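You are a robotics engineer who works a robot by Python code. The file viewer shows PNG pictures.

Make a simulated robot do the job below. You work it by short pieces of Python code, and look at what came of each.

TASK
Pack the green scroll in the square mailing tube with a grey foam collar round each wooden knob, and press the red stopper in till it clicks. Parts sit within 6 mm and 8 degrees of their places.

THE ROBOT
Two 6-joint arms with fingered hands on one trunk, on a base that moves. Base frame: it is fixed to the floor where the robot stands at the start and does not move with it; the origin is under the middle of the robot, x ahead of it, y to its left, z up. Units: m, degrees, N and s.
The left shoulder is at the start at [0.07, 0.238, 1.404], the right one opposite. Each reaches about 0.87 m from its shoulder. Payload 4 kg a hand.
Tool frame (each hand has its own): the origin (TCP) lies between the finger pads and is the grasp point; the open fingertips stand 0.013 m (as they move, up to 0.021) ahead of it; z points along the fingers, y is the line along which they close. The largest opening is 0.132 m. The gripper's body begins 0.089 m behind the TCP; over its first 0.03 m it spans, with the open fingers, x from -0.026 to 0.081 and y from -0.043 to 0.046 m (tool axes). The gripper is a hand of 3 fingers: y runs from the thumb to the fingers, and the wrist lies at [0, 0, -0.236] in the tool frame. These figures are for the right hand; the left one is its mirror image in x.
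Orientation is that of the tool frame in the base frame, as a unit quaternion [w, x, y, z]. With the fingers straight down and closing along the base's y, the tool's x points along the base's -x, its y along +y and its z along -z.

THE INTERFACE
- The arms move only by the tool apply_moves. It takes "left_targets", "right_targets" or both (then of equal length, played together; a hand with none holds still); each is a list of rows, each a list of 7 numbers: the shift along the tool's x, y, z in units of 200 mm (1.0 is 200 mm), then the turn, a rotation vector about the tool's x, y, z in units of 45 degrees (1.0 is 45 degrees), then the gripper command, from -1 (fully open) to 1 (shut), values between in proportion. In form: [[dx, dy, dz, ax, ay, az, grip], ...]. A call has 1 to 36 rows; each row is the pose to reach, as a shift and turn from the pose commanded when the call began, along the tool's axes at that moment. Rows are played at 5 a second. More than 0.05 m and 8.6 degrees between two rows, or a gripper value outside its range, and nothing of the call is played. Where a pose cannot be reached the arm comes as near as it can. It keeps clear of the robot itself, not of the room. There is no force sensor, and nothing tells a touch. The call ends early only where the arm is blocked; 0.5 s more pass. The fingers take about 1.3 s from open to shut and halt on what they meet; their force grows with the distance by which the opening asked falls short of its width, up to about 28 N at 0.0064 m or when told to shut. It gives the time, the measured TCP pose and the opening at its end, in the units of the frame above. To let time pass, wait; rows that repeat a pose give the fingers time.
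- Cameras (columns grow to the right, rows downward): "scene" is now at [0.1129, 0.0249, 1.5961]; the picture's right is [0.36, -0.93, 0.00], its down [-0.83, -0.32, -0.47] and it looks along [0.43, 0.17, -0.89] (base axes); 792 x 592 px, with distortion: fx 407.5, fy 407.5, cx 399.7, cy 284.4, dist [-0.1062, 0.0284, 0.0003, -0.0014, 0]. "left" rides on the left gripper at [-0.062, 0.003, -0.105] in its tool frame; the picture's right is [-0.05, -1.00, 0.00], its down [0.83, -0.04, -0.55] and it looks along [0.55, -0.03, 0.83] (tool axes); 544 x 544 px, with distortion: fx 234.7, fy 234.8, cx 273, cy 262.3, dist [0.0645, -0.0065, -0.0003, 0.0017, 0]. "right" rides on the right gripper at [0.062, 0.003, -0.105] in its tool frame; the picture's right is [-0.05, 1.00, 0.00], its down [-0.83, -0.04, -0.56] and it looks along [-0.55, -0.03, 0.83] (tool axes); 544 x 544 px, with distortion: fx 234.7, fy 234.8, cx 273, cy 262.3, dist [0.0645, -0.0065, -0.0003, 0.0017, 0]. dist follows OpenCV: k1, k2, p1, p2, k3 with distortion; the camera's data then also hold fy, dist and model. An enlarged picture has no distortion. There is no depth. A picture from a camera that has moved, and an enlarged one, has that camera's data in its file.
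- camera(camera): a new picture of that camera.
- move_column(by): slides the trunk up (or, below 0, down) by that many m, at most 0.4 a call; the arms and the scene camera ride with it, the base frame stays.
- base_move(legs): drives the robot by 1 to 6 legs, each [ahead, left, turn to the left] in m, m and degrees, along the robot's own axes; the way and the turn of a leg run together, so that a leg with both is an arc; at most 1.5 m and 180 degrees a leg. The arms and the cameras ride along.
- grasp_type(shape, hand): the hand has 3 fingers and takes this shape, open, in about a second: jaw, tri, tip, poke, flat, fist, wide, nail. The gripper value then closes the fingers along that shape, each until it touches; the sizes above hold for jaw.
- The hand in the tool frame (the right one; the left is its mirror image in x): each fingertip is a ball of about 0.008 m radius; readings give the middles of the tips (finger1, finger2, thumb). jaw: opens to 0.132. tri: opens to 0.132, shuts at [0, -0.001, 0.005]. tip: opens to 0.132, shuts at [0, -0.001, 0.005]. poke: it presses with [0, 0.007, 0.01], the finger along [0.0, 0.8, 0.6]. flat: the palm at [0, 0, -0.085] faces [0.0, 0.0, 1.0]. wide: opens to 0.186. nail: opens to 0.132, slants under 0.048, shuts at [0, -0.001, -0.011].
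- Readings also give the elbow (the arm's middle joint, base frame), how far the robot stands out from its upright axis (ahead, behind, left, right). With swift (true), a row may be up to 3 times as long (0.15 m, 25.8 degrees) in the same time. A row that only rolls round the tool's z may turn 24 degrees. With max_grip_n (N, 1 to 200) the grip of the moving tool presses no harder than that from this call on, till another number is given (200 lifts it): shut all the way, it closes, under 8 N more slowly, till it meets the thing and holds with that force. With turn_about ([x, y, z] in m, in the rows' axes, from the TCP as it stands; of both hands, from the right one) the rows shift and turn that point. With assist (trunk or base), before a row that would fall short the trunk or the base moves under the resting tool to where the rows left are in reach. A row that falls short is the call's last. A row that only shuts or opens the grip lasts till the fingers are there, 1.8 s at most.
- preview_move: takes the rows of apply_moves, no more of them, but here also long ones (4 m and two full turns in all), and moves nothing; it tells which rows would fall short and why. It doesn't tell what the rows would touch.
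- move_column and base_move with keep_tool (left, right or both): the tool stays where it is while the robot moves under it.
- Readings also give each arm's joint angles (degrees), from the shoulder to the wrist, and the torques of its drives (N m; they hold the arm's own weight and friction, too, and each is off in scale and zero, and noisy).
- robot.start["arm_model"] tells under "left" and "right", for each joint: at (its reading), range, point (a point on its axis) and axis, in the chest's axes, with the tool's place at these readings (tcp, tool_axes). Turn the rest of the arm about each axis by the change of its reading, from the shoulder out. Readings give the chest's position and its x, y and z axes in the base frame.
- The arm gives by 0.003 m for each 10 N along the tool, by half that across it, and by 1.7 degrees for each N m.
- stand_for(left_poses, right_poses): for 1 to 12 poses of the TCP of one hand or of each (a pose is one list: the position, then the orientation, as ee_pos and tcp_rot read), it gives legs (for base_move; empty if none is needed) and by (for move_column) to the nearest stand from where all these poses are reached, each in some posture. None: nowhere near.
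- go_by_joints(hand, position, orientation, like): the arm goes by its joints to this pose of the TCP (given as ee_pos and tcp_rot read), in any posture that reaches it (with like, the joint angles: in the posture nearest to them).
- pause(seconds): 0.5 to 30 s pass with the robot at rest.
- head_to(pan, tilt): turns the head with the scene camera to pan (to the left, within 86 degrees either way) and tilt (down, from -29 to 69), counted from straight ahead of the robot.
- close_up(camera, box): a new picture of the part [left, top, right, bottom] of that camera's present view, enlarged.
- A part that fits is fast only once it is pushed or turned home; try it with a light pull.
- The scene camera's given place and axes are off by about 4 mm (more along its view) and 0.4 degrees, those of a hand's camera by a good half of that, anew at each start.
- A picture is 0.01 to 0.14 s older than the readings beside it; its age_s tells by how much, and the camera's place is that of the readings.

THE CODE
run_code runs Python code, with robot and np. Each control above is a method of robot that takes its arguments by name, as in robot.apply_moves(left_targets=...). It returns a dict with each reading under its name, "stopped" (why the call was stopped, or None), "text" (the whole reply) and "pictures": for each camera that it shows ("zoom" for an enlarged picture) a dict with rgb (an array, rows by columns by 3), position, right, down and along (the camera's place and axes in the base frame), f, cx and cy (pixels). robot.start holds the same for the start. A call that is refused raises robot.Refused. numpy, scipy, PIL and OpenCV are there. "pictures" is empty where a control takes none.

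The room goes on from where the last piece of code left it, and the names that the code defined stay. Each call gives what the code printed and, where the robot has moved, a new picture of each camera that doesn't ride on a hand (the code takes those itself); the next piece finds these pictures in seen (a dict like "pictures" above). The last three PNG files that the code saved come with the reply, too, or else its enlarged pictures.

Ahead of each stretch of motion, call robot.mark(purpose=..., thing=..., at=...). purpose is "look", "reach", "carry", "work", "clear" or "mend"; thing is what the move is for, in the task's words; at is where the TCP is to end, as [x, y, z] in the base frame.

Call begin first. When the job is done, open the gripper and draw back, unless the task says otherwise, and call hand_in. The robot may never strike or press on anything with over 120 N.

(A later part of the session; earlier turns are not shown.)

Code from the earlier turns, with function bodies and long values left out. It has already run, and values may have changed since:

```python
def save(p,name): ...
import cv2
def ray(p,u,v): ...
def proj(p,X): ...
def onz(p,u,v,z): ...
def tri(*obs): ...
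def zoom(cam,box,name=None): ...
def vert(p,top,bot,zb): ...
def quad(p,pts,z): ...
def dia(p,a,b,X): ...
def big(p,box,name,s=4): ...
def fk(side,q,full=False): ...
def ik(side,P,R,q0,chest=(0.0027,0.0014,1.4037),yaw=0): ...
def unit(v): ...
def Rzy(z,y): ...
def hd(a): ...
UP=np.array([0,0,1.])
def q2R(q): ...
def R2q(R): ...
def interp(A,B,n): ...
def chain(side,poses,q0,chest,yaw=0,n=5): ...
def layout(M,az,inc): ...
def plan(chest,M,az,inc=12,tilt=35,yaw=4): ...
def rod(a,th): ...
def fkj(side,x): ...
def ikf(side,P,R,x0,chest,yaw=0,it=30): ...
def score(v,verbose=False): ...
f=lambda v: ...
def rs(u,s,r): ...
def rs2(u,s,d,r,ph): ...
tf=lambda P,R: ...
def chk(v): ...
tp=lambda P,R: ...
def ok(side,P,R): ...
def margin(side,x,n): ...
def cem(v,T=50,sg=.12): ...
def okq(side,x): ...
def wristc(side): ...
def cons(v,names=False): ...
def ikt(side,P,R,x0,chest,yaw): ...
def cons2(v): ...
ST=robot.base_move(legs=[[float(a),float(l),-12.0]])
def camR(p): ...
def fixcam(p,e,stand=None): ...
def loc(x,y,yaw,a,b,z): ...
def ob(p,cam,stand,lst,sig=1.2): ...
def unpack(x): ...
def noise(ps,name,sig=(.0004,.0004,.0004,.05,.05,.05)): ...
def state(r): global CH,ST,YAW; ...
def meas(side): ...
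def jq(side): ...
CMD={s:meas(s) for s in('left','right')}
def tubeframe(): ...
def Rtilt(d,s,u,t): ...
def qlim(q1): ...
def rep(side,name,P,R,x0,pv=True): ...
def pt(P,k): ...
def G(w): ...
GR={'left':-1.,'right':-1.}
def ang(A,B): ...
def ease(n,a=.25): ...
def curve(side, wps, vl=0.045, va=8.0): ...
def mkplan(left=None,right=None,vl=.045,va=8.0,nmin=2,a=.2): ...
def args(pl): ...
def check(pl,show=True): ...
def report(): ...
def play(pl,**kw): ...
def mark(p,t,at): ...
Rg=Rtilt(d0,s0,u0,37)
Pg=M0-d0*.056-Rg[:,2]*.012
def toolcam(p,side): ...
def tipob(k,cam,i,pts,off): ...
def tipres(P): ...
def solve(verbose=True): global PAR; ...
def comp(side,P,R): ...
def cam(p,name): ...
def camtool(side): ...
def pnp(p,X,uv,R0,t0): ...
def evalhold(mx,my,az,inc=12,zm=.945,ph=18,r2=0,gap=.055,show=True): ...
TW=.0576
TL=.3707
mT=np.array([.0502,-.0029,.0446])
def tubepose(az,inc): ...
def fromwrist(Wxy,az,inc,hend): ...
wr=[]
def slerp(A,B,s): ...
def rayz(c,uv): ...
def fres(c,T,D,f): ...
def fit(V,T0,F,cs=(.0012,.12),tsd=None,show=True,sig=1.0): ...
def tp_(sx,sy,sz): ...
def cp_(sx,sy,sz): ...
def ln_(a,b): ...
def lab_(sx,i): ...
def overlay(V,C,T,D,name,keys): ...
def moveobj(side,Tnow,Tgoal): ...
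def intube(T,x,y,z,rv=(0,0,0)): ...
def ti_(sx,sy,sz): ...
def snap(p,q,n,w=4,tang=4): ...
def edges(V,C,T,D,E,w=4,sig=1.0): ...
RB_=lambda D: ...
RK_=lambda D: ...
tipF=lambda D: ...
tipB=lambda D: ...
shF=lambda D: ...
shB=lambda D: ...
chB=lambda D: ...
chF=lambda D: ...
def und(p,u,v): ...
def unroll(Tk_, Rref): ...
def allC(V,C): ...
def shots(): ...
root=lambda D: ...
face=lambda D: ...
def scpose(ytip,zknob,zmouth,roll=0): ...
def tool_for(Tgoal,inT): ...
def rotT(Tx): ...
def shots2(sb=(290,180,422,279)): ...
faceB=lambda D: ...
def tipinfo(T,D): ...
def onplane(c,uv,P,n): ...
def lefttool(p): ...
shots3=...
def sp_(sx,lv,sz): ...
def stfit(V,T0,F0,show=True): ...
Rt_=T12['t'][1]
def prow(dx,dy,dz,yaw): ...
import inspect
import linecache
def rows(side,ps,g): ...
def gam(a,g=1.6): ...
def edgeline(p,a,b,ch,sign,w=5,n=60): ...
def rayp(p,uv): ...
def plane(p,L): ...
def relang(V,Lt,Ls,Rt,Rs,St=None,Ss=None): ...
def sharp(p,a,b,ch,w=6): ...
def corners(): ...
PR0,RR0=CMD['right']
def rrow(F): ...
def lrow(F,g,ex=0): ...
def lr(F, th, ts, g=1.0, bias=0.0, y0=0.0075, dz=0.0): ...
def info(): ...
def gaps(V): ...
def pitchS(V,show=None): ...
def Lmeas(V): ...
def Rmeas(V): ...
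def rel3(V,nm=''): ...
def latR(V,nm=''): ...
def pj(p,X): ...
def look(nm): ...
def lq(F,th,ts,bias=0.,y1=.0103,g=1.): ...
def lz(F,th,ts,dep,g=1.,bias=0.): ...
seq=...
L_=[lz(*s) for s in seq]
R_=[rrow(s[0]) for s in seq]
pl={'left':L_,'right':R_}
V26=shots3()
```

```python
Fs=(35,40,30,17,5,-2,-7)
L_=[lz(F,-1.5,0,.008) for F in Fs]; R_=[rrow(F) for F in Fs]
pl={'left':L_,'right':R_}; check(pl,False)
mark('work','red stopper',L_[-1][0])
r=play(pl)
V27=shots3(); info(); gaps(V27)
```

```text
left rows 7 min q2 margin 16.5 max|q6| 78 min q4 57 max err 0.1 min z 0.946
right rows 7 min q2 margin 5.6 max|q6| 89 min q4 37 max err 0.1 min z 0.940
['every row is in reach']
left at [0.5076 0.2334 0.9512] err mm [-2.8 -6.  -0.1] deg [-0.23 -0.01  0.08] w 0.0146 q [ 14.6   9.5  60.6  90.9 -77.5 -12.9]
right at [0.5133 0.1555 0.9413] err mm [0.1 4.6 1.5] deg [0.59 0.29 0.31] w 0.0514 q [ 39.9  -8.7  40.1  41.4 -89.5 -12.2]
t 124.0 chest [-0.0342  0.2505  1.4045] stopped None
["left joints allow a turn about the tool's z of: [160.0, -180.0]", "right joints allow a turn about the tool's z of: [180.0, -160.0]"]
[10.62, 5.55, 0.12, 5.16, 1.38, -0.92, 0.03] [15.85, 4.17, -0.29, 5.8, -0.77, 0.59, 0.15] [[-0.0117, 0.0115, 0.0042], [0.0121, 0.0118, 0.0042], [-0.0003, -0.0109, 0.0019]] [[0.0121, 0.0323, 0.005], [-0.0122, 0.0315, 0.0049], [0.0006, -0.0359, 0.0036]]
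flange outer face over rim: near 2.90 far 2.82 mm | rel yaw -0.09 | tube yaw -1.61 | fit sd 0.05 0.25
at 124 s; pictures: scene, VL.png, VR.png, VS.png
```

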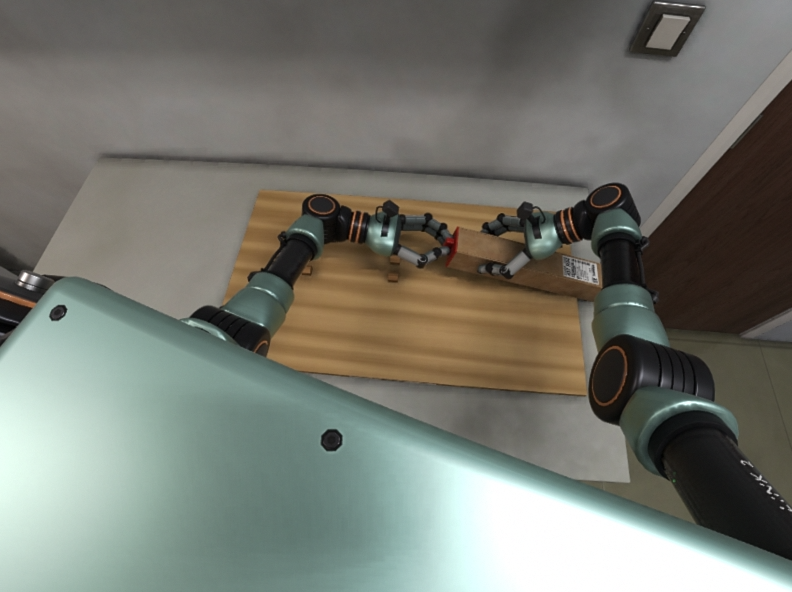

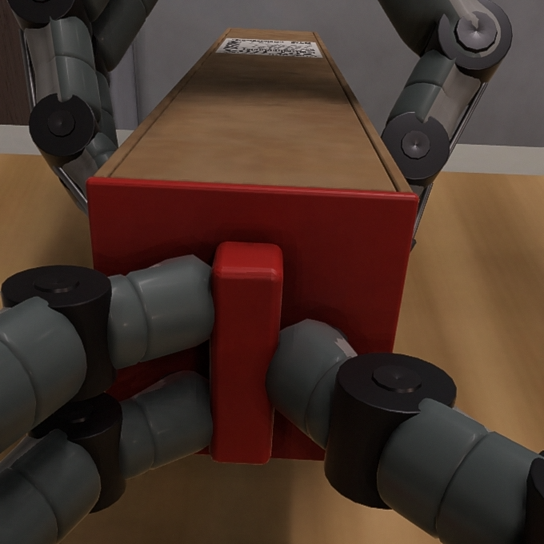

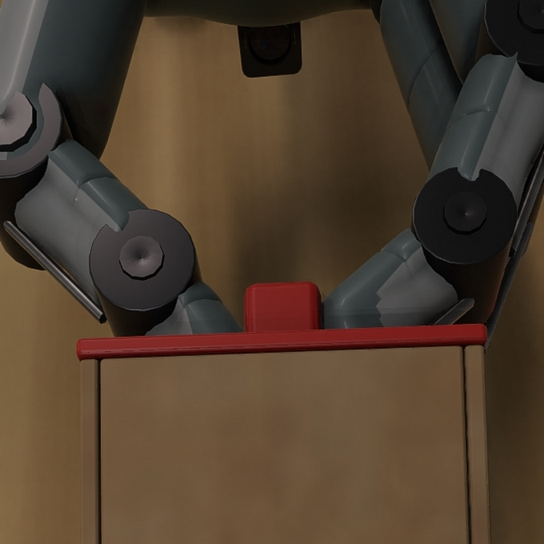

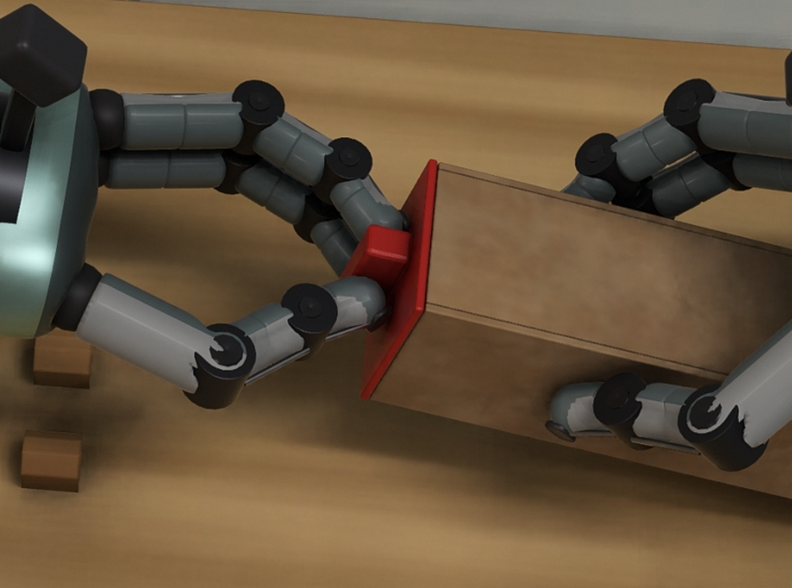

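```python
M0,d0,s0,u0=tubeframe(); print(M0,d0,s0,u0)
print('Pg',Pg,'\n',Rg)
for P,R,g in wr:
    Rr_=R@Rg.T; m=P+Rr_@(M0-Pg); d=Rr_@d0; print(np.round(P,3),'mouth',np.round(m,3),'d',np.round(d,3),'end',np.round(m+d*.3707,3),np.round(m-d*.3707,3),g)
print(CMD['right'], PR0)
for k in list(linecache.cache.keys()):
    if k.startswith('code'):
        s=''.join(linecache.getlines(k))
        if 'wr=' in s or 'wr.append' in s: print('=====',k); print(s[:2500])
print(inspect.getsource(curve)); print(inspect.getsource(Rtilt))
```

```text
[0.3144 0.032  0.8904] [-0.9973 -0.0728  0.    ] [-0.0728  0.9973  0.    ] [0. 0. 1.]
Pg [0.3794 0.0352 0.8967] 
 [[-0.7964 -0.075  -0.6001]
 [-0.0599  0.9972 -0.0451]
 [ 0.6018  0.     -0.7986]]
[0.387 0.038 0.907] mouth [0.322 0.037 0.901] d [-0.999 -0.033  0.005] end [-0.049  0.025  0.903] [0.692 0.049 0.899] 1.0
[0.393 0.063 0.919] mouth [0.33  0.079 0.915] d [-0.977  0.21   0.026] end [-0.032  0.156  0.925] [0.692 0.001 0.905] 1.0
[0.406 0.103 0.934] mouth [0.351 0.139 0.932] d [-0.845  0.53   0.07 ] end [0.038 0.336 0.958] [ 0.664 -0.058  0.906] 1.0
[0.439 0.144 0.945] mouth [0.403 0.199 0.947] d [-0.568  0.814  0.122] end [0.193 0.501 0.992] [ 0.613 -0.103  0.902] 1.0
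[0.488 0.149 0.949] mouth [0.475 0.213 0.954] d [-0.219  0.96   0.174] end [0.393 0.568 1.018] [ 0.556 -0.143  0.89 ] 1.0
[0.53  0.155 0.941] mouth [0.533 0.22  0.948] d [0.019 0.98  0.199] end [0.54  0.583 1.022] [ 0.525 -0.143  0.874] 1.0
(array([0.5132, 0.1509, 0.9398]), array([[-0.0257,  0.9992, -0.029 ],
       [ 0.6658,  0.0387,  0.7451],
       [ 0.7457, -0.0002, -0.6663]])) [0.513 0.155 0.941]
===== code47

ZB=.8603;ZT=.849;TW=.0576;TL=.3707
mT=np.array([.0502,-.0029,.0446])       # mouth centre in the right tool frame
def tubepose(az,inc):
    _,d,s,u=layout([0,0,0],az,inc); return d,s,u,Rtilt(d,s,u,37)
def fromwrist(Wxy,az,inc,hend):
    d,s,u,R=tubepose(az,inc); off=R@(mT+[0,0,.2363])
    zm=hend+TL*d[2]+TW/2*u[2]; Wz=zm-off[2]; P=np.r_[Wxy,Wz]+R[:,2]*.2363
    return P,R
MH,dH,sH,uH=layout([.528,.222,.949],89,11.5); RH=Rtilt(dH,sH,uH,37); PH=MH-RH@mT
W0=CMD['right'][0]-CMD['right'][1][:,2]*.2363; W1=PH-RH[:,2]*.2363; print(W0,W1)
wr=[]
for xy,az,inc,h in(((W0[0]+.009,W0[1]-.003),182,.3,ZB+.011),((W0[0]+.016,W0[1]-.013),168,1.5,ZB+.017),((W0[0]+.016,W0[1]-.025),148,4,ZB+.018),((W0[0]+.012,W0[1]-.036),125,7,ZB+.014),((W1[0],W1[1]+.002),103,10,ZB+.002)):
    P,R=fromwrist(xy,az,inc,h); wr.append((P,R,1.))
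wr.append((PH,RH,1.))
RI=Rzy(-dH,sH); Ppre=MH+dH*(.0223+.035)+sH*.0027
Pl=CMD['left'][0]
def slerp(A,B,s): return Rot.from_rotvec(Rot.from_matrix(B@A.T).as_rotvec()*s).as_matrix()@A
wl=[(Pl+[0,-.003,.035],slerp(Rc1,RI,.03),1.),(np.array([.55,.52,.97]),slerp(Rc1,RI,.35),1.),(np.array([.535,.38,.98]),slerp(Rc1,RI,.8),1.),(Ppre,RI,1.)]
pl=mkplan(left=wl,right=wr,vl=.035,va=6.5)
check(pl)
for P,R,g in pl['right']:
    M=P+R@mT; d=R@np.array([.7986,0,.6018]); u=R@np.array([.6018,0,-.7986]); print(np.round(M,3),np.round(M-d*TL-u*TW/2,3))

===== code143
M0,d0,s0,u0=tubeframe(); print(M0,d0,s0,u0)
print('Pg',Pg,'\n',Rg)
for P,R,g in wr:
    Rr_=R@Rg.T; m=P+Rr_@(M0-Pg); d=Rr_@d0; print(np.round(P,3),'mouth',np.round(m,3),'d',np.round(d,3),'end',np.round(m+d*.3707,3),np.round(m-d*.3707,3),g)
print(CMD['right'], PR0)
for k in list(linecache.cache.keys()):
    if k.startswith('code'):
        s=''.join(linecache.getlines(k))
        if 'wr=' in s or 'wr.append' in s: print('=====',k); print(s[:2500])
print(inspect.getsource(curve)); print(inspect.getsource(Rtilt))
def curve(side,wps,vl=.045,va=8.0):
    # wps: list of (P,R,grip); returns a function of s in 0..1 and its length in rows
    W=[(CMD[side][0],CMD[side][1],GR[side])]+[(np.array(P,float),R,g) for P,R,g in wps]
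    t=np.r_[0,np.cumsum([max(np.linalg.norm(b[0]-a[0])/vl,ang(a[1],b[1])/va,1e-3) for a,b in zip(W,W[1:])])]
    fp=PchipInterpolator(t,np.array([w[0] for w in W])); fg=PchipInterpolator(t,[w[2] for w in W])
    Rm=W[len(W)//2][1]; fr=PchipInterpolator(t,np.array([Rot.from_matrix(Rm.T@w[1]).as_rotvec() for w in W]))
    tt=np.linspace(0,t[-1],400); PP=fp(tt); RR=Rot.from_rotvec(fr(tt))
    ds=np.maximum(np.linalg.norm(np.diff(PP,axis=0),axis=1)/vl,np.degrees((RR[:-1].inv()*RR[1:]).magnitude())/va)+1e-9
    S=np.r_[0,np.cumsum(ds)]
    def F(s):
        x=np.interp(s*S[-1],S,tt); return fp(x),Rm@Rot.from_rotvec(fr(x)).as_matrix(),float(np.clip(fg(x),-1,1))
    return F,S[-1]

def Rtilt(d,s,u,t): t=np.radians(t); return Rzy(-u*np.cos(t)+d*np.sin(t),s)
at 124 s; pictures: none, as the robot has not moved
```

View /workdir/runs/start0/sc.png

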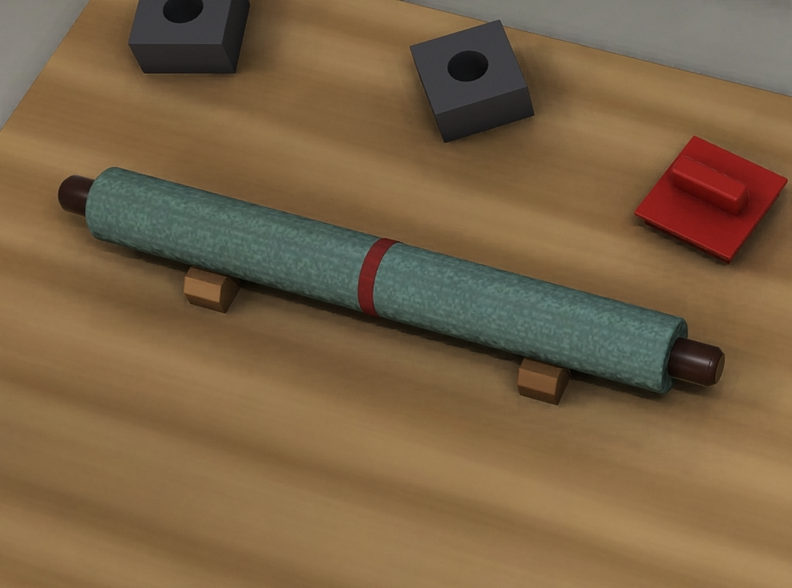

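```python
Sfull=zoom('scene',[0,0,792,592]); save(Sfull,'c1.png')
sc=robot.camera(camera='scene')['pictures']['scene']
K=np.array([[407.5,0,399.7],[0,407.5,284.4],[0,0,1]]); dist=np.array([-0.1062,0.0284,0.0003,-0.0014,0])
def sbp(uv,z,p=sc):
    x,y=cv2.undistortPoints(np.array([[uv]],float),K,dist)[0,0]; d=np.array(p['along'])+x*np.array(p['right'])+y*np.array(p['down']); c=np.array(p['position']); return c+d*(z-c[2])/d[2]
for n,uv,z in(('board FL',(258,191),.8603),('board NR',(585,394),.8603),('board R',(578,300),.8603),('board far',(500,204),.8603),('table FL',(104,155),.849),('table FR',(586,188),.849),('table NR',(630,482),.849),('rest',(393,279),.87),('rest2',(307,270),.87)): print(n,np.round(sbp(uv,z),3))
Pm,Rm=meas('right'); dd=Rm@np.array([.7986,0,.6018]); print('hand-implied inc',np.degrees(np.arcsin(dd[2])),'az',np.degrees(np.arctan2(dd[1],dd[0])))
print(np.round(Rm.T@(np.array([.5115,.2175,.947])-Pm),4),mT, CMD['left'][0])
```

```text
board FL [0.654 0.683 0.86 ]
board NR [ 0.291 -0.061  0.86 ]
board R [ 0.483 -0.054  0.86 ]
board far [0.704 0.117 0.86 ]
table FL [0.727 1.156 0.849]
table FR [ 0.802 -0.095  0.849]
table NR [ 0.149 -0.143  0.849]
rest [0.466 0.327 0.87 ]
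rest2 [0.459 0.505 0.87 ]
hand-implied inc 11.819077546950684 az 92.47131672701295
[0.0451 0.0009 0.0429] [ 0.0502 -0.0029  0.0446] [0.5104 0.2394 0.9513]
at 124 s; pictures: c1.png
```

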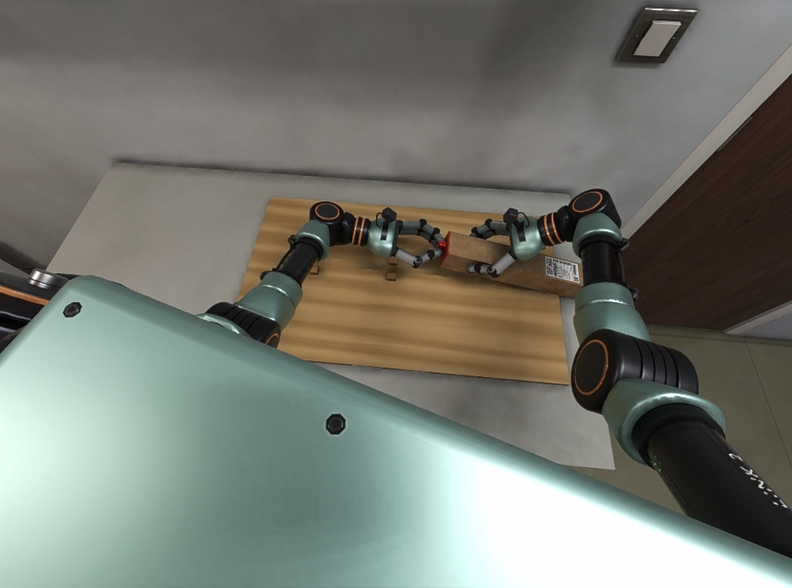

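```python
l0=lz(0,-1.5,0,.007); out_=Rt_[:,1]
LA=[lz(-2,-1.5,0,.007),l0[:2]+(G(.022),),(l0[0]+out_*.006,l0[1],G(.04)),(l0[0]+out_*.022,l0[1],G(.06))]
RA=[rrow(-2),rrow(0),rrow(0),rrow(0)]
sv=(dict(CMD),dict(GR)); CMD['left']=LA[-1][:2]; GR['left']=LA[-1][2]; CMD['right']=RA[-1][:2]
Pend=Pg+np.array([0,0,.0005]); 
wR=[wr[4],wr[3],wr[2],wr[1],wr[0],(Pend,Rg,1.)]
plR=mkplan(right=wR,vl=.03,va=5.5,a=.25)
n=len(plR['right'])
plL=mkplan(left=[(l0[0]+out_*.06+UP*.008,l0[1],-.3),(np.array([.49,.38,1.02]),l0[1],-1.)],vl=.028,va=5,a=.2)
CMD.update(sv[0]); GR.update(sv[1])
LL=plL['left']+[plL['left'][-1]]*(n-len(plL['left']))
pl={'left':LA+LL,'right':RA+plR['right']}; print(n,len(plL['left']))
check(pl)
for (P,R,g),(Pl_,_,_) in zip(pl['right'],pl['left']):
    M=P+R@np.array([.047,0,.043]); d=R@np.array([.7986,0,.6018]); u=R@np.array([.6018,0,-.7986]); print(np.round(M,3),np.round(M-d*TL-u*TW/2,3),'gap to left',np.round(np.linalg.norm(Pl_-M),3))
```

```text
21 6
l [0.511 0.238 0.951] [ 16.  10.  59.  91. -78. -14.   0.  19.]
l [0.511 0.237 0.951] [ 16.  10.  58.  91. -78. -14.   0.  19.]
l [0.51  0.242 0.952] [ 15.  10.  59.  92. -78. -14.   0.  20.]
l [0.51  0.258 0.955] [ 15.  12.  60.  93. -79. -13.   0.  22.]
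l [0.509 0.27  0.96 ] [ 14.  14.  61.  95. -80. -12.   0.  23.]
l [0.508 0.296 0.972] [ 13.  17.  64.  98. -81. -11.   0.  26.]
l [0.505 0.322 0.984] [ 11.  21.  67. 101. -82. -10.   0.  30.]
l [0.5   0.346 0.998] [  9.  25.  70. 105. -82.  -8.   0.  34.]
l [0.494 0.369 1.013] [  6.  29.  73. 109. -82.  -7.   0.  38.]
l [0.49 0.38 1.02] [  5.  31.  75. 111. -82.  -7.   0.  40.]
l [0.49 0.38 1.02] [  5.  31.  75. 111. -82.  -7.   0.  40.]
l [0.49 0.38 1.02] [  5.  31.  75. 111. -82.  -7.   0.  40.]
l [0.49 0.38 1.02] [  5.  31.  75. 111. -82.  -7.   0.  40.]
l [0.49 0.38 1.02] [  5.  31.  75. 111. -82.  -7.   0.  40.]
l [0.49 0.38 1.02] [  5.  31.  75. 111. -82.  -7.   0.  40.]
l [0.49 0.38 1.02] [  5.  31.  75. 111. -82.  -7.   0.  40.]
l [0.49 0.38 1.02] [  5.  31.  75. 111. -82.  -7.   0.  40.]
l [0.49 0.38 1.02] [  5.  31.  75. 111. -82.  -7.   0.  40.]
l [0.49 0.38 1.02] [  5.  31.  75. 111. -82.  -7.   0.  40.]
l [0.49 0.38 1.02] [  5.  31.  75. 111. -82.  -7.   0.  40.]
l [0.49 0.38 1.02] [  5.  31.  75. 111. -82.  -7.   0.  40.]
l [0.49 0.38 1.02] [  5.  31.  75. 111. -82.  -7.   0.  40.]
l [0.49 0.38 1.02] [  5.  31.  75. 111. -82.  -7.   0.  40.]
l [0.49 0.38 1.02] [  5.  31.  75. 111. -82.  -7.   0.  40.]
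l [0.49 0.38 1.02] [  5.  31.  75. 111. -82.  -7.   0.  40.]
r [0.513 0.154 0.941] [ 41.  -9.  38.  41. -89. -13.   0.   7.]
r [0.513 0.155 0.941] [ 41.  -9.  38.  41. -89. -13.   0.   7.]
r [0.513 0.155 0.941] [ 41.  -9.  38.  41. -89. -13.   0.   7.]
r [0.513 0.155 0.941] [ 41.  -9.  38.  41. -89. -13.   0.   7.]
r [0.511 0.154 0.942] [ 41.  -9.  38.  41. -89. -13.   0.   7.]
r [0.507 0.153 0.943] [ 41.  -9.  39.  41. -91. -14.   0.   7.]
r [0.5   0.151 0.946] [ 41.  -9.  39.  40. -93. -16.   0.   7.]
r [0.49  0.149 0.949] [ 41.  -9.  39.  38. -96. -18.   0.   7.]
r [0.477 0.148 0.949] [ 42.  -9.  38.  36. -99. -22.   0.   7.]
r [0.464 0.147 0.948] [  42.  -10.   38.   33. -102.  -26.    0.    6.]
r [0.451 0.146 0.947] [  42.  -11.   38.   30. -105.  -30.    0.    5.]
r [0.44  0.145 0.945] [  43.  -12.   37.   27. -107.  -34.    0.    5.]
r [0.43  0.14  0.944] [  43.  -12.   36.   24. -109.  -39.    0.    4.]
r [0.421 0.13  0.941] [  44.  -13.   35.   20. -111.  -44.    0.    4.]
r [0.413 0.117 0.938] [  44.  -13.   34.   17. -112.  -50.    0.    4.]
r [0.407 0.105 0.934] [  45.  -13.   33.   13. -113.  -56.    0.    4.]
r [0.402 0.094 0.931] [  46.  -13.   31.    9. -114.  -61.    0.    4.]
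r [0.399 0.083 0.927] [  46.  -13.   29.    5. -113.  -67.    0.    4.]
r [0.395 0.071 0.923] [  46.  -13.   28.    2. -113.  -73.    0.    4.]
r [0.393 0.061 0.918] [  46.  -14.   28.   -2. -113.  -78.    0.    4.]
r [0.391 0.05  0.915] [  46.  -14.   28.   -6. -113.  -84.    0.    3.]
r [0.389 0.042 0.911] [  46.  -14.   28.   -9. -112.  -88.    0.    3.]
r [0.387 0.038 0.907] [  44.  -15.   29.  -11. -112.  -91.    0.    2.]
r [0.382 0.036 0.9  ] [  43.  -15.   31.  -13. -112.  -93.    0.    2.]
r [0.379 0.035 0.897] [  42.  -15.   32.  -14. -112.  -94.    0.    1.]
['every row is in reach']
[0.51  0.217 0.947] [ 0.526 -0.14   0.846] gap to left 0.021
[0.51  0.218 0.948] [ 0.526 -0.139  0.846] gap to left 0.019
[0.51  0.218 0.948] [ 0.526 -0.139  0.846] gap to left 0.024
[0.51  0.218 0.948] [ 0.526 -0.139  0.846] gap to left 0.04
[0.508 0.218 0.948] [ 0.528 -0.139  0.847] gap to left 0.054
[0.502 0.216 0.95 ] [ 0.532 -0.14   0.85 ] gap to left 0.083
[0.492 0.214 0.952] [ 0.54  -0.141  0.855] gap to left 0.113
[0.477 0.211 0.954] [ 0.552 -0.141  0.86 ] gap to left 0.144
[0.458 0.208 0.953] [ 0.567 -0.136  0.864] gap to left 0.176
[0.439 0.205 0.951] [ 0.581 -0.128  0.867] gap to left 0.195
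[0.421 0.202 0.949] [ 0.595 -0.117  0.87 ] gap to left 0.204
[0.404 0.197 0.947] [ 0.61  -0.104  0.873] gap to left 0.215
[0.389 0.189 0.945] [ 0.624 -0.091  0.875] gap to left 0.229
[0.376 0.174 0.941] [ 0.637 -0.082  0.876] gap to left 0.248
[0.363 0.157 0.937] [ 0.65  -0.072  0.877] gap to left 0.269
[0.353 0.14  0.933] [ 0.661 -0.061  0.877] gap to left 0.29
[0.346 0.123 0.928] [ 0.673 -0.046  0.878] gap to left 0.308
[0.339 0.106 0.924] [ 0.682 -0.031  0.878] gap to left 0.327
[0.334 0.089 0.919] [ 0.689 -0.014  0.877] gap to left 0.345
[0.33  0.072 0.914] [0.694 0.005 0.876] gap to left 0.363
[0.328 0.056 0.91 ] [0.696 0.023 0.875] gap to left 0.379
[0.326 0.043 0.906] [0.696 0.038 0.873] gap to left 0.392
[0.323 0.035 0.901] [0.694 0.049 0.87 ] gap to left 0.401
[0.319 0.032 0.894] [0.689 0.056 0.865] gap to left 0.408
[0.316 0.03  0.891] [0.686 0.058 0.862] gap to left 0.411
at 124 s; pictures: scene
```

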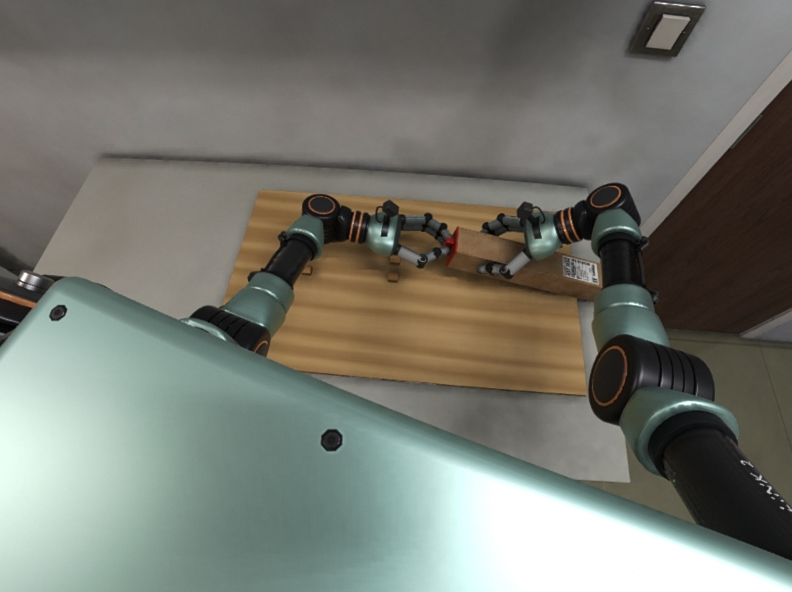

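```python
mark('clear','red stopper',LA[-1][0])
play({'left':LA,'right':RA})
V28=shots3(); gaps(V28)
Lpic=zoom('left',[150,60,400,310],'c1')
if ST['stopped'] is None and ST['left_grip_width']>.035:
    mark('carry','mailing tube',Pend)
    play({'left':LL,'right':plR['right']}); info()
    zoom('scene',[400,150,620,410],'c2'); zoom('right',[0,0,544,544],'c3')
```

```text
left at [0.5067 0.2585 0.957 ] err mm [-3.   0.5  1.8] deg [-0.05  0.04  0.15] w 0.0478 q [ 13.6  12.4  62.1  93.3 -78.8 -12.2]
right at [0.5136 0.155  0.941 ] err mm [0.6 0.  0. ] deg [-0.05  0.22  0.18] w 0.0514 q [ 40.2  -8.6  39.7  41.2 -89.4 -12.5]
t 125.2 chest [-0.0343  0.2509  1.4045] stopped None
["left joints allow a turn about the tool's z of: [160.0, -180.0]", "right joints allow a turn about the tool's z of: [180.0, -160.0]"]
flange outer face over rim: near 2.90 far 2.84 mm | rel yaw -0.07 | tube yaw -1.80 | fit sd 0.05 0.15
left at [0.4891 0.3796 1.0198] err mm [-0.9 -0.4 -0.2] deg [ 0.01  0.   -0.03] w 0.1306 q [  4.4  31.3  76.2 111.1 -81.1  -6.1]
right at [0.3787 0.0369 0.8984] err mm [-0.7  1.7  1.2] deg [ 0.05 -0.13 -0.2 ] w 0.0513 q [  40.9  -14.9   34.3  -13.7 -113.1  -93.7]
t 130.0 chest [-0.0338  0.2495  1.4047] stopped None
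["left joints allow a turn about the tool's z of: [160.0, -170.0]", "right joints allow a turn about the tool's z of: [260.0, -70.0]"]
[9.02, 7.27, 0.33, 4.51, 0.92, -0.18, 0.08] [15.07, -3.83, -0.36, 4.74, 0.05, -0.8, -0.04] [[-0.0122, 0.0739, 0.0049], [0.012, 0.074, 0.0052], [-0.0006, -0.075, 0.0041]] [[0.0121, 0.0323, 0.005], [-0.0122, 0.0315, 0.0049], [0.0005, -0.0354, 0.0045]]
at 130 s; pictures: scene, c1.png, c2.png, c3.png
```

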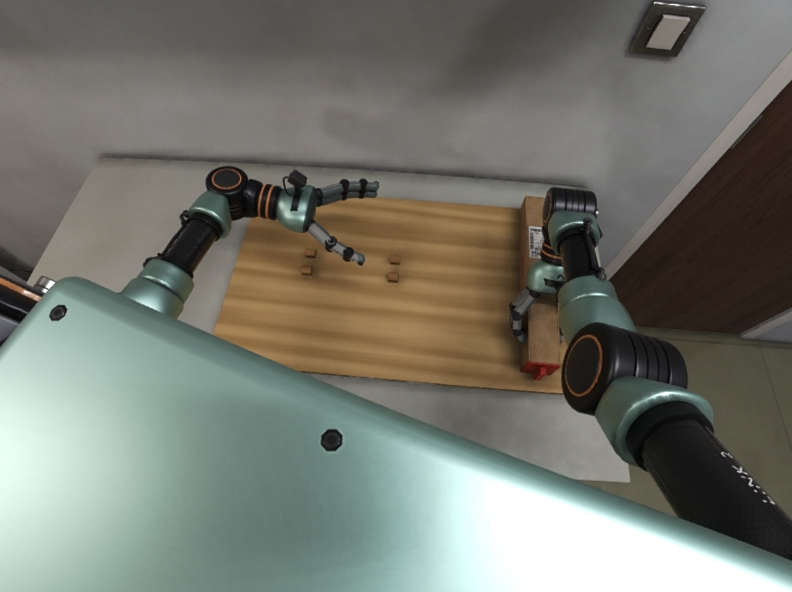

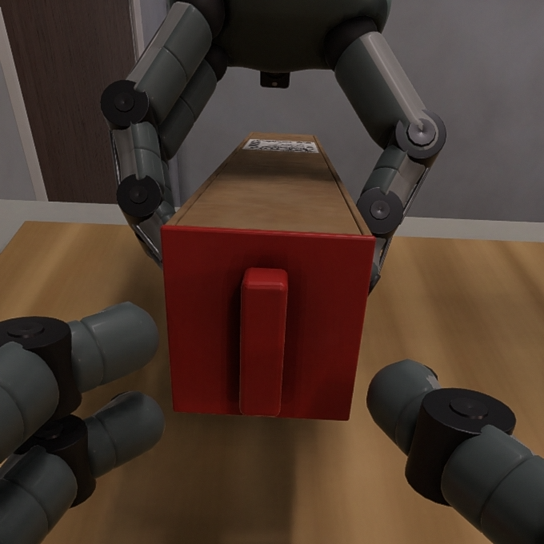

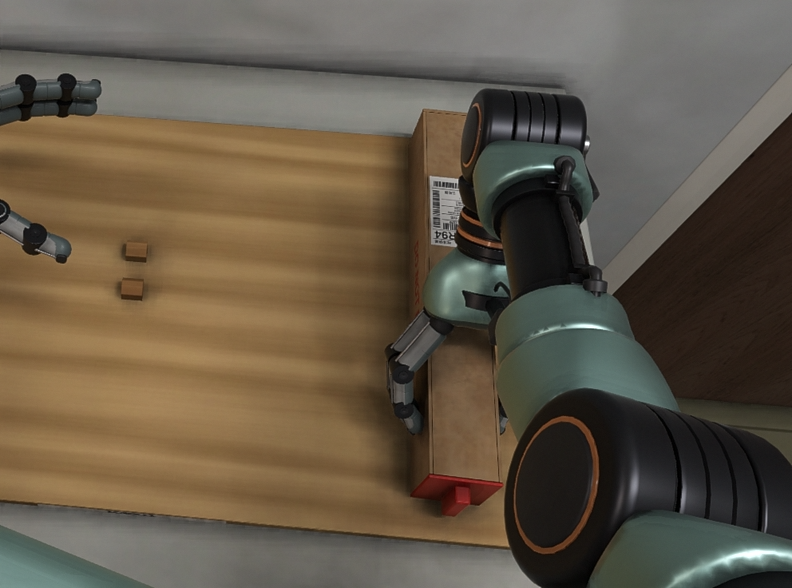

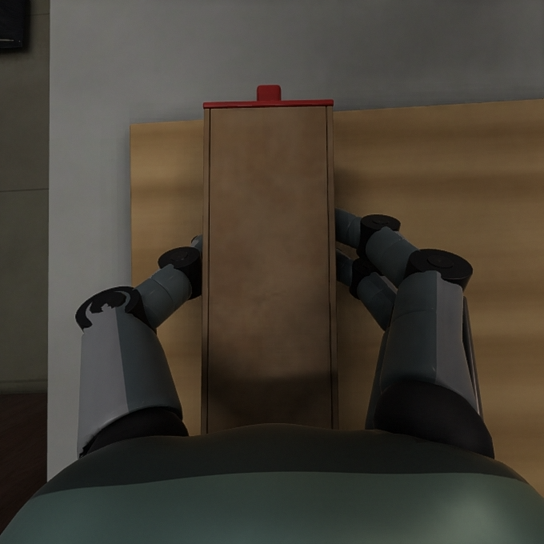

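```python
pL=robot.camera(camera='left')['pictures']['left']; save(pL,'c1.png')
for n,X in(('mouth',M0+np.array([0,.028,-.029])),('end',M0-d0*.37+np.array([0,.028,-.029]))):
    u=pj(pL,X); print(n,u)
    zoom('left',[u[0]-45,u[1]-60,u[0]+46,u[1]+31],'c2' if n=='mouth' else 'c3')
```

```text
mouth [368.1921 208.1763]
end [174.9137 200.8465]
at 130 s; pictures: c1.png, c2.png, c3.png
```

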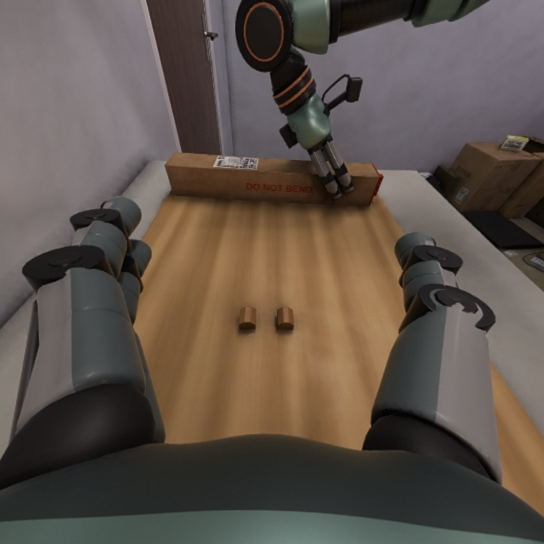

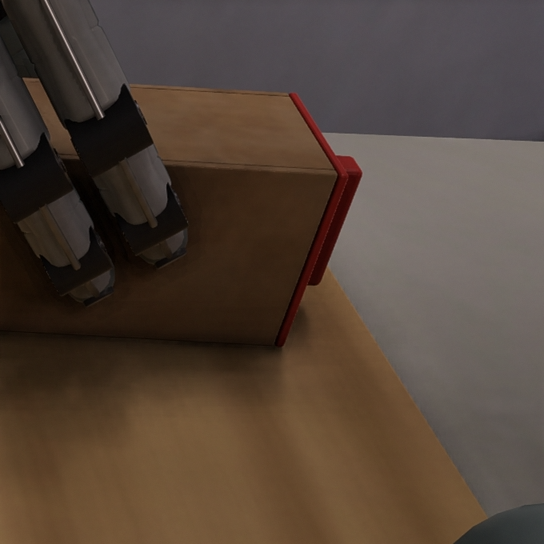

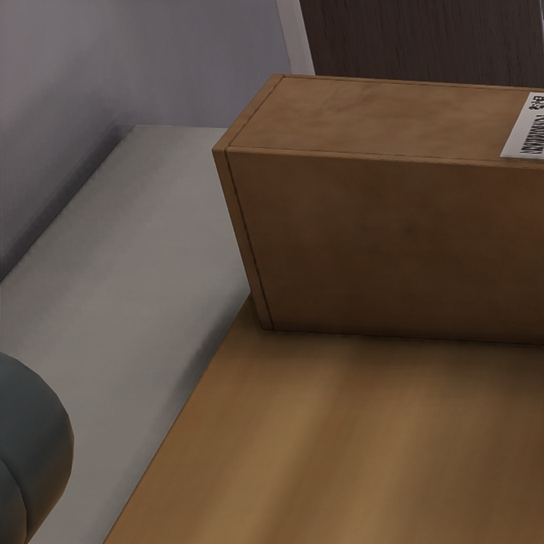

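```python
uL=pj(pL,M0+np.array([0,.028,-.029])); zl=zoom('left',[uL[0]-45,uL[1]-60,uL[0]+46,uL[1]+31]); ue=pj(pL,M0-d0*.37+np.array([0,.028,-.029])); ze=zoom('left',[ue[0]-45,ue[1]-60,ue[0]+46,ue[1]+31]); zs=zoom('scene',[400,150,620,410])
def tri(*o):
    A=np.zeros((3,3)); b=np.zeros(3)
    for p,uv in o:
        d=rayp(p,uv); d/=np.linalg.norm(d); Q=np.eye(3)-np.outer(d,d); A+=Q; b+=Q@np.array(p['position'])
    return np.linalg.solve(A,b)
print('mouth top',tri((zl,(341,173)),(zs,(427,475))),'mouth bottom',tri((zl,(281,346)),(zs,(411,496))),'end top',tri((ze,(213,150)),(zs,(423,110))),'end bottom',tri((ze,(262,329)),(zs,(409,143))))
Pd=Pend+np.array([.002,0,-.003])
sv=(dict(CMD),dict(GR)); CMD['right']=(Pd,Rg); GR['right']=G(.085)
plC=mkplan(right=[(Pd-Rg[:,2]*.03+np.array([.002,0,0]),Rg,G(.10)),(np.array([.447,.033,.954]),Rtilt(d0,s0,u0,26.5),-.8),(np.array([.505,.015,1.0]),Rtilt(d0,s0,u0,13),-1.)],vl=.028,va=5.5,a=.25)
CMD.update(sv[0]); GR.update(sv[1])
pl={'right':[(Pd,Rg,1.),(Pd,Rg,G(.085))]+plC['right']}; check(pl)
```

```text
mouth top [0.3169 0.0638 0.9214] mouth bottom [0.3154 0.0618 0.8639] end top [0.6875 0.0733 0.9187] end bottom [0.6891 0.0725 0.8625]
r [0.381 0.035 0.894] [  43.  -15.   29.  -13. -111.  -93.    0.    2.]
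r [0.381 0.035 0.894] [  43.  -15.   29.  -13. -111.  -93.    0.    2.]
r [0.386 0.036 0.9  ] [  44.  -15.   28.  -13. -111.  -93.    0.    2.]
r [0.401 0.037 0.918] [  50.  -15.   21.  -11. -110.  -92.    0.    4.]
r [0.422 0.036 0.935] [  50.  -15.   26.  -11. -111.  -92.    0.    3.]
r [0.44  0.034 0.949] [  46.  -15.   37.  -13. -113.  -94.    0.    2.]
r [0.461 0.03  0.965] [  46.  -16.   43.  -13. -113.  -95.    0.    2.]
r [0.482 0.024 0.982] [  46.  -15.   47.  -12. -112.  -96.    0.    2.]
r [0.5   0.017 0.996] [  47.  -15.   49.  -12. -111.  -97.    0.    3.]
r [0.505 0.015 1.   ] [  47.  -14.   50.  -12. -111.  -97.    0.    3.]
['every row is in reach']
at 130 s; pictures: scene, 603_zoom.png, 604_zoom.png, 605_zoom.png
```

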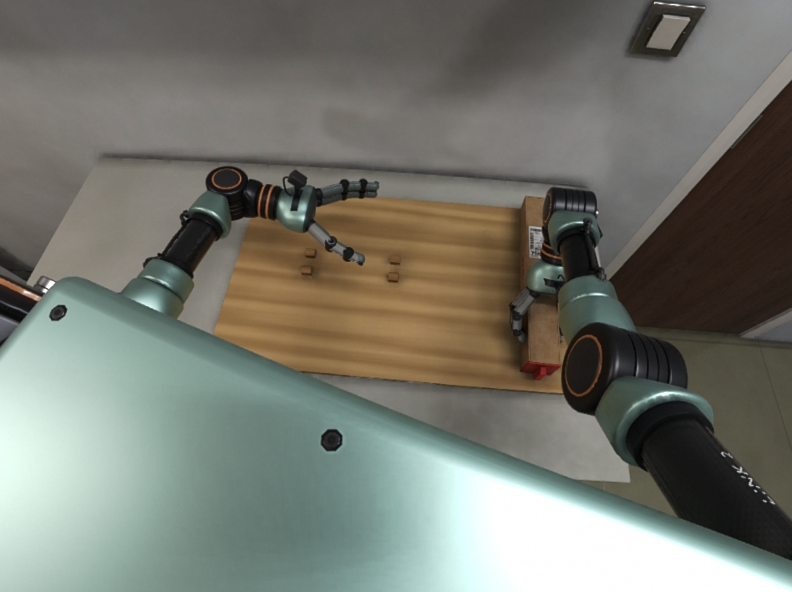

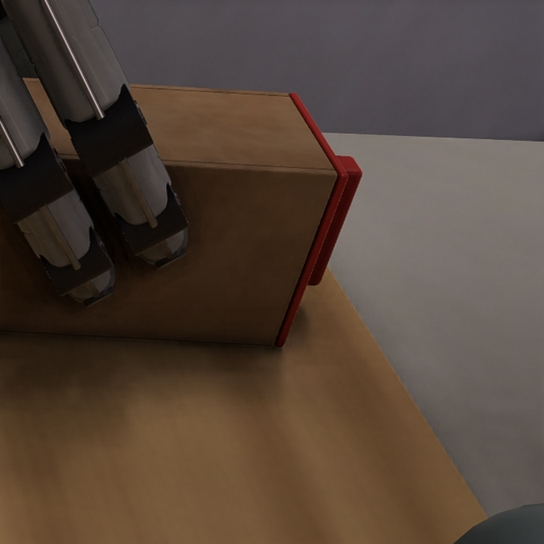

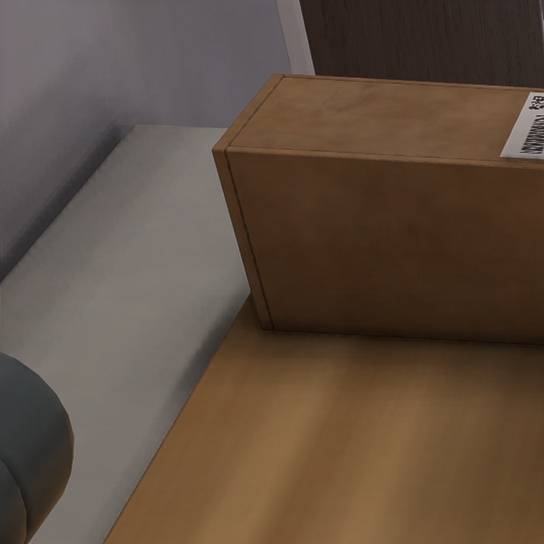

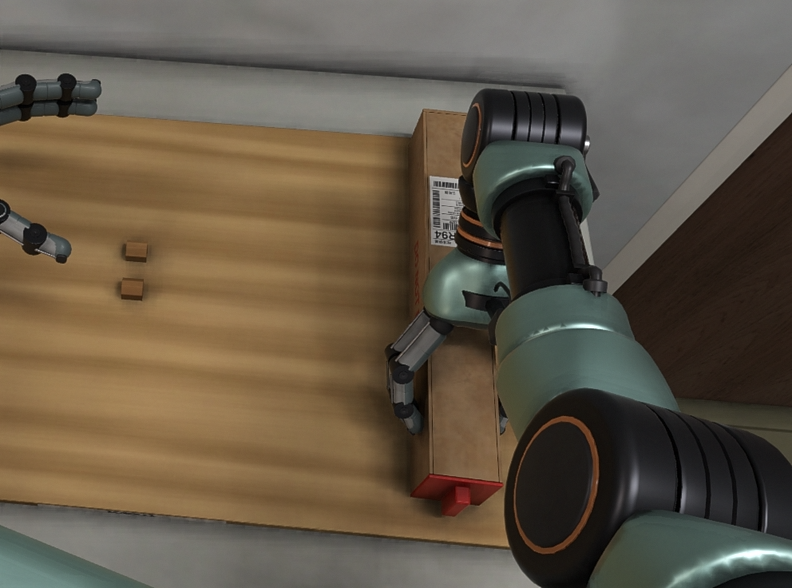

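```python
mark('carry','mailing tube',Pd)
play({'right':[(Pd+np.array([-.0005,0,.001]),Rg,1.),(Pd,Rg,1.)]})
mark('clear','mailing tube',plC['right'][-1][0])
play({'right':[(Pd,Rg,G(.085))]+plC['right']}); info()
zoom('left',[150,110,410,250],'c1'); zoom('scene',[480,300,612,399],'c2'); zoom('right',[0,0,544,544],'c3')
```

```text
left at [0.487  0.3786 1.021 ] err mm [-3.  -1.4  1. ] deg [-0.1  -0.01  0.09] w 0.1306 q [  4.5  31.2  76.1 111.  -81.1  -6.1]
right at [0.38   0.035  0.8978] err mm [-1.4 -0.2  3.6] deg [ 0.21  0.24 -0.02] w 0.0513 q [  42.6  -14.7   30.8  -13.2 -111.7  -93.5]
t 130.7 chest [-0.0359  0.2513  1.4054] stopped None
["right joints allow a turn about the tool's z of: [260.0, -70.0]"]
left at [0.489  0.3791 1.0198] err mm [-1.  -0.9 -0.2] deg [ 0.01 -0.02  0.2 ] w 0.1306 q [  4.4  31.3  76.2 111.1 -81.   -6.1]
right at [0.5057 0.0147 0.9989] err mm [ 0.7 -0.3 -1.1] deg [ 0.01  0.1  -0.02] w 0.1317 q [  47.2  -14.4   50.3  -11.6 -111.1  -97.3]
t 134.2 chest [-0.0342  0.2519  1.4046] stopped None
["right joints allow a turn about the tool's z of: [270.0, -70.0]"]
[7.75, 8.19, 0.77, 5.23, 0.9, -0.18, 0.04] [15.48, -3.45, -0.35, 5.94, -0.09, -0.34, 0.06] [[-0.0122, 0.0739, 0.0049], [0.012, 0.074, 0.0052], [-0.0006, -0.075, 0.0041]] [[0.0114, 0.0741, 0.005], [-0.0113, 0.0736, 0.0045], [-0.0005, -0.0747, 0.0039]]
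at 134 s; pictures: scene, c1.png, c2.png, c3.png
```

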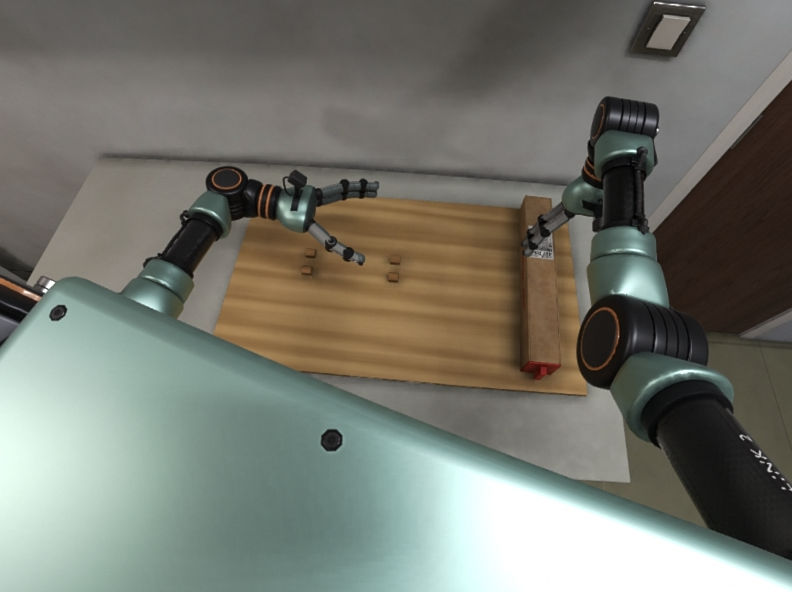

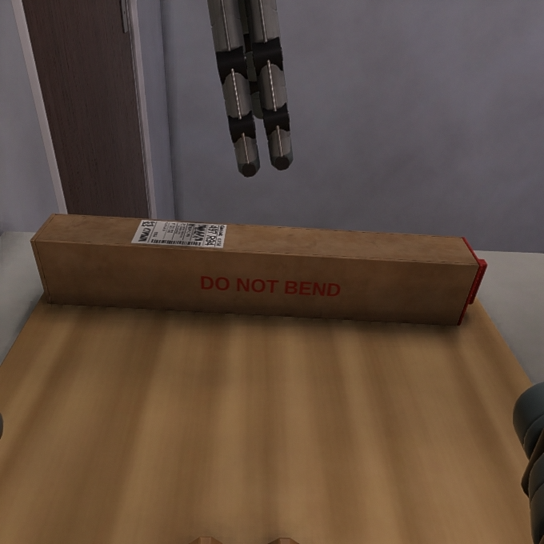

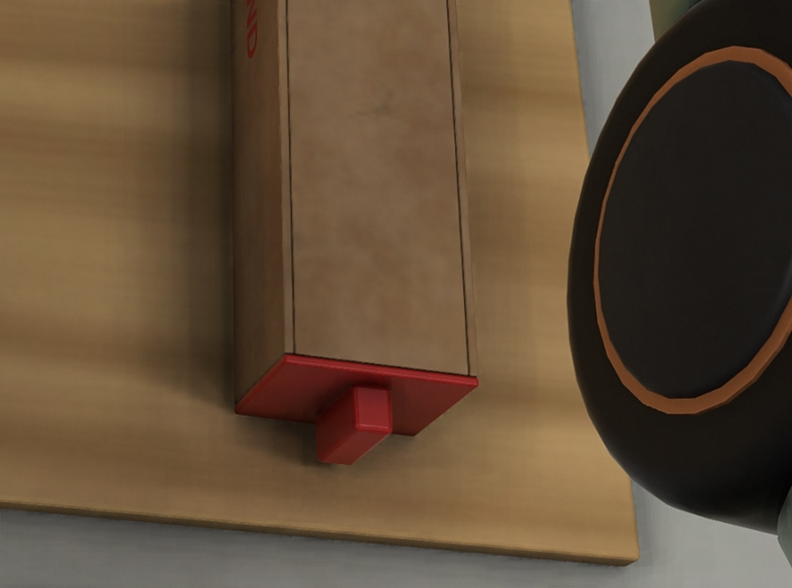

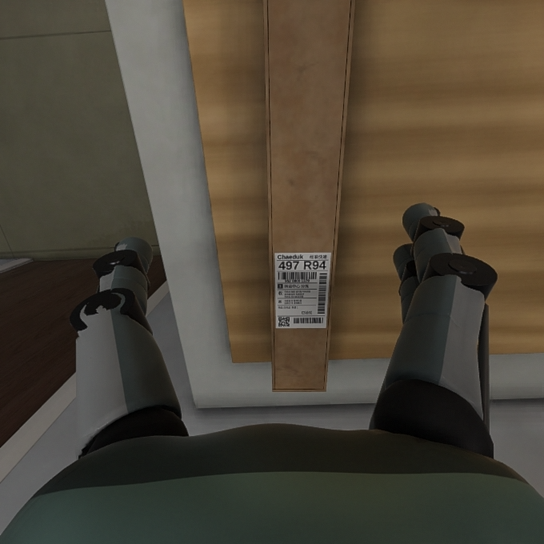

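Request:
hand_in()

```text
Handed in.
```

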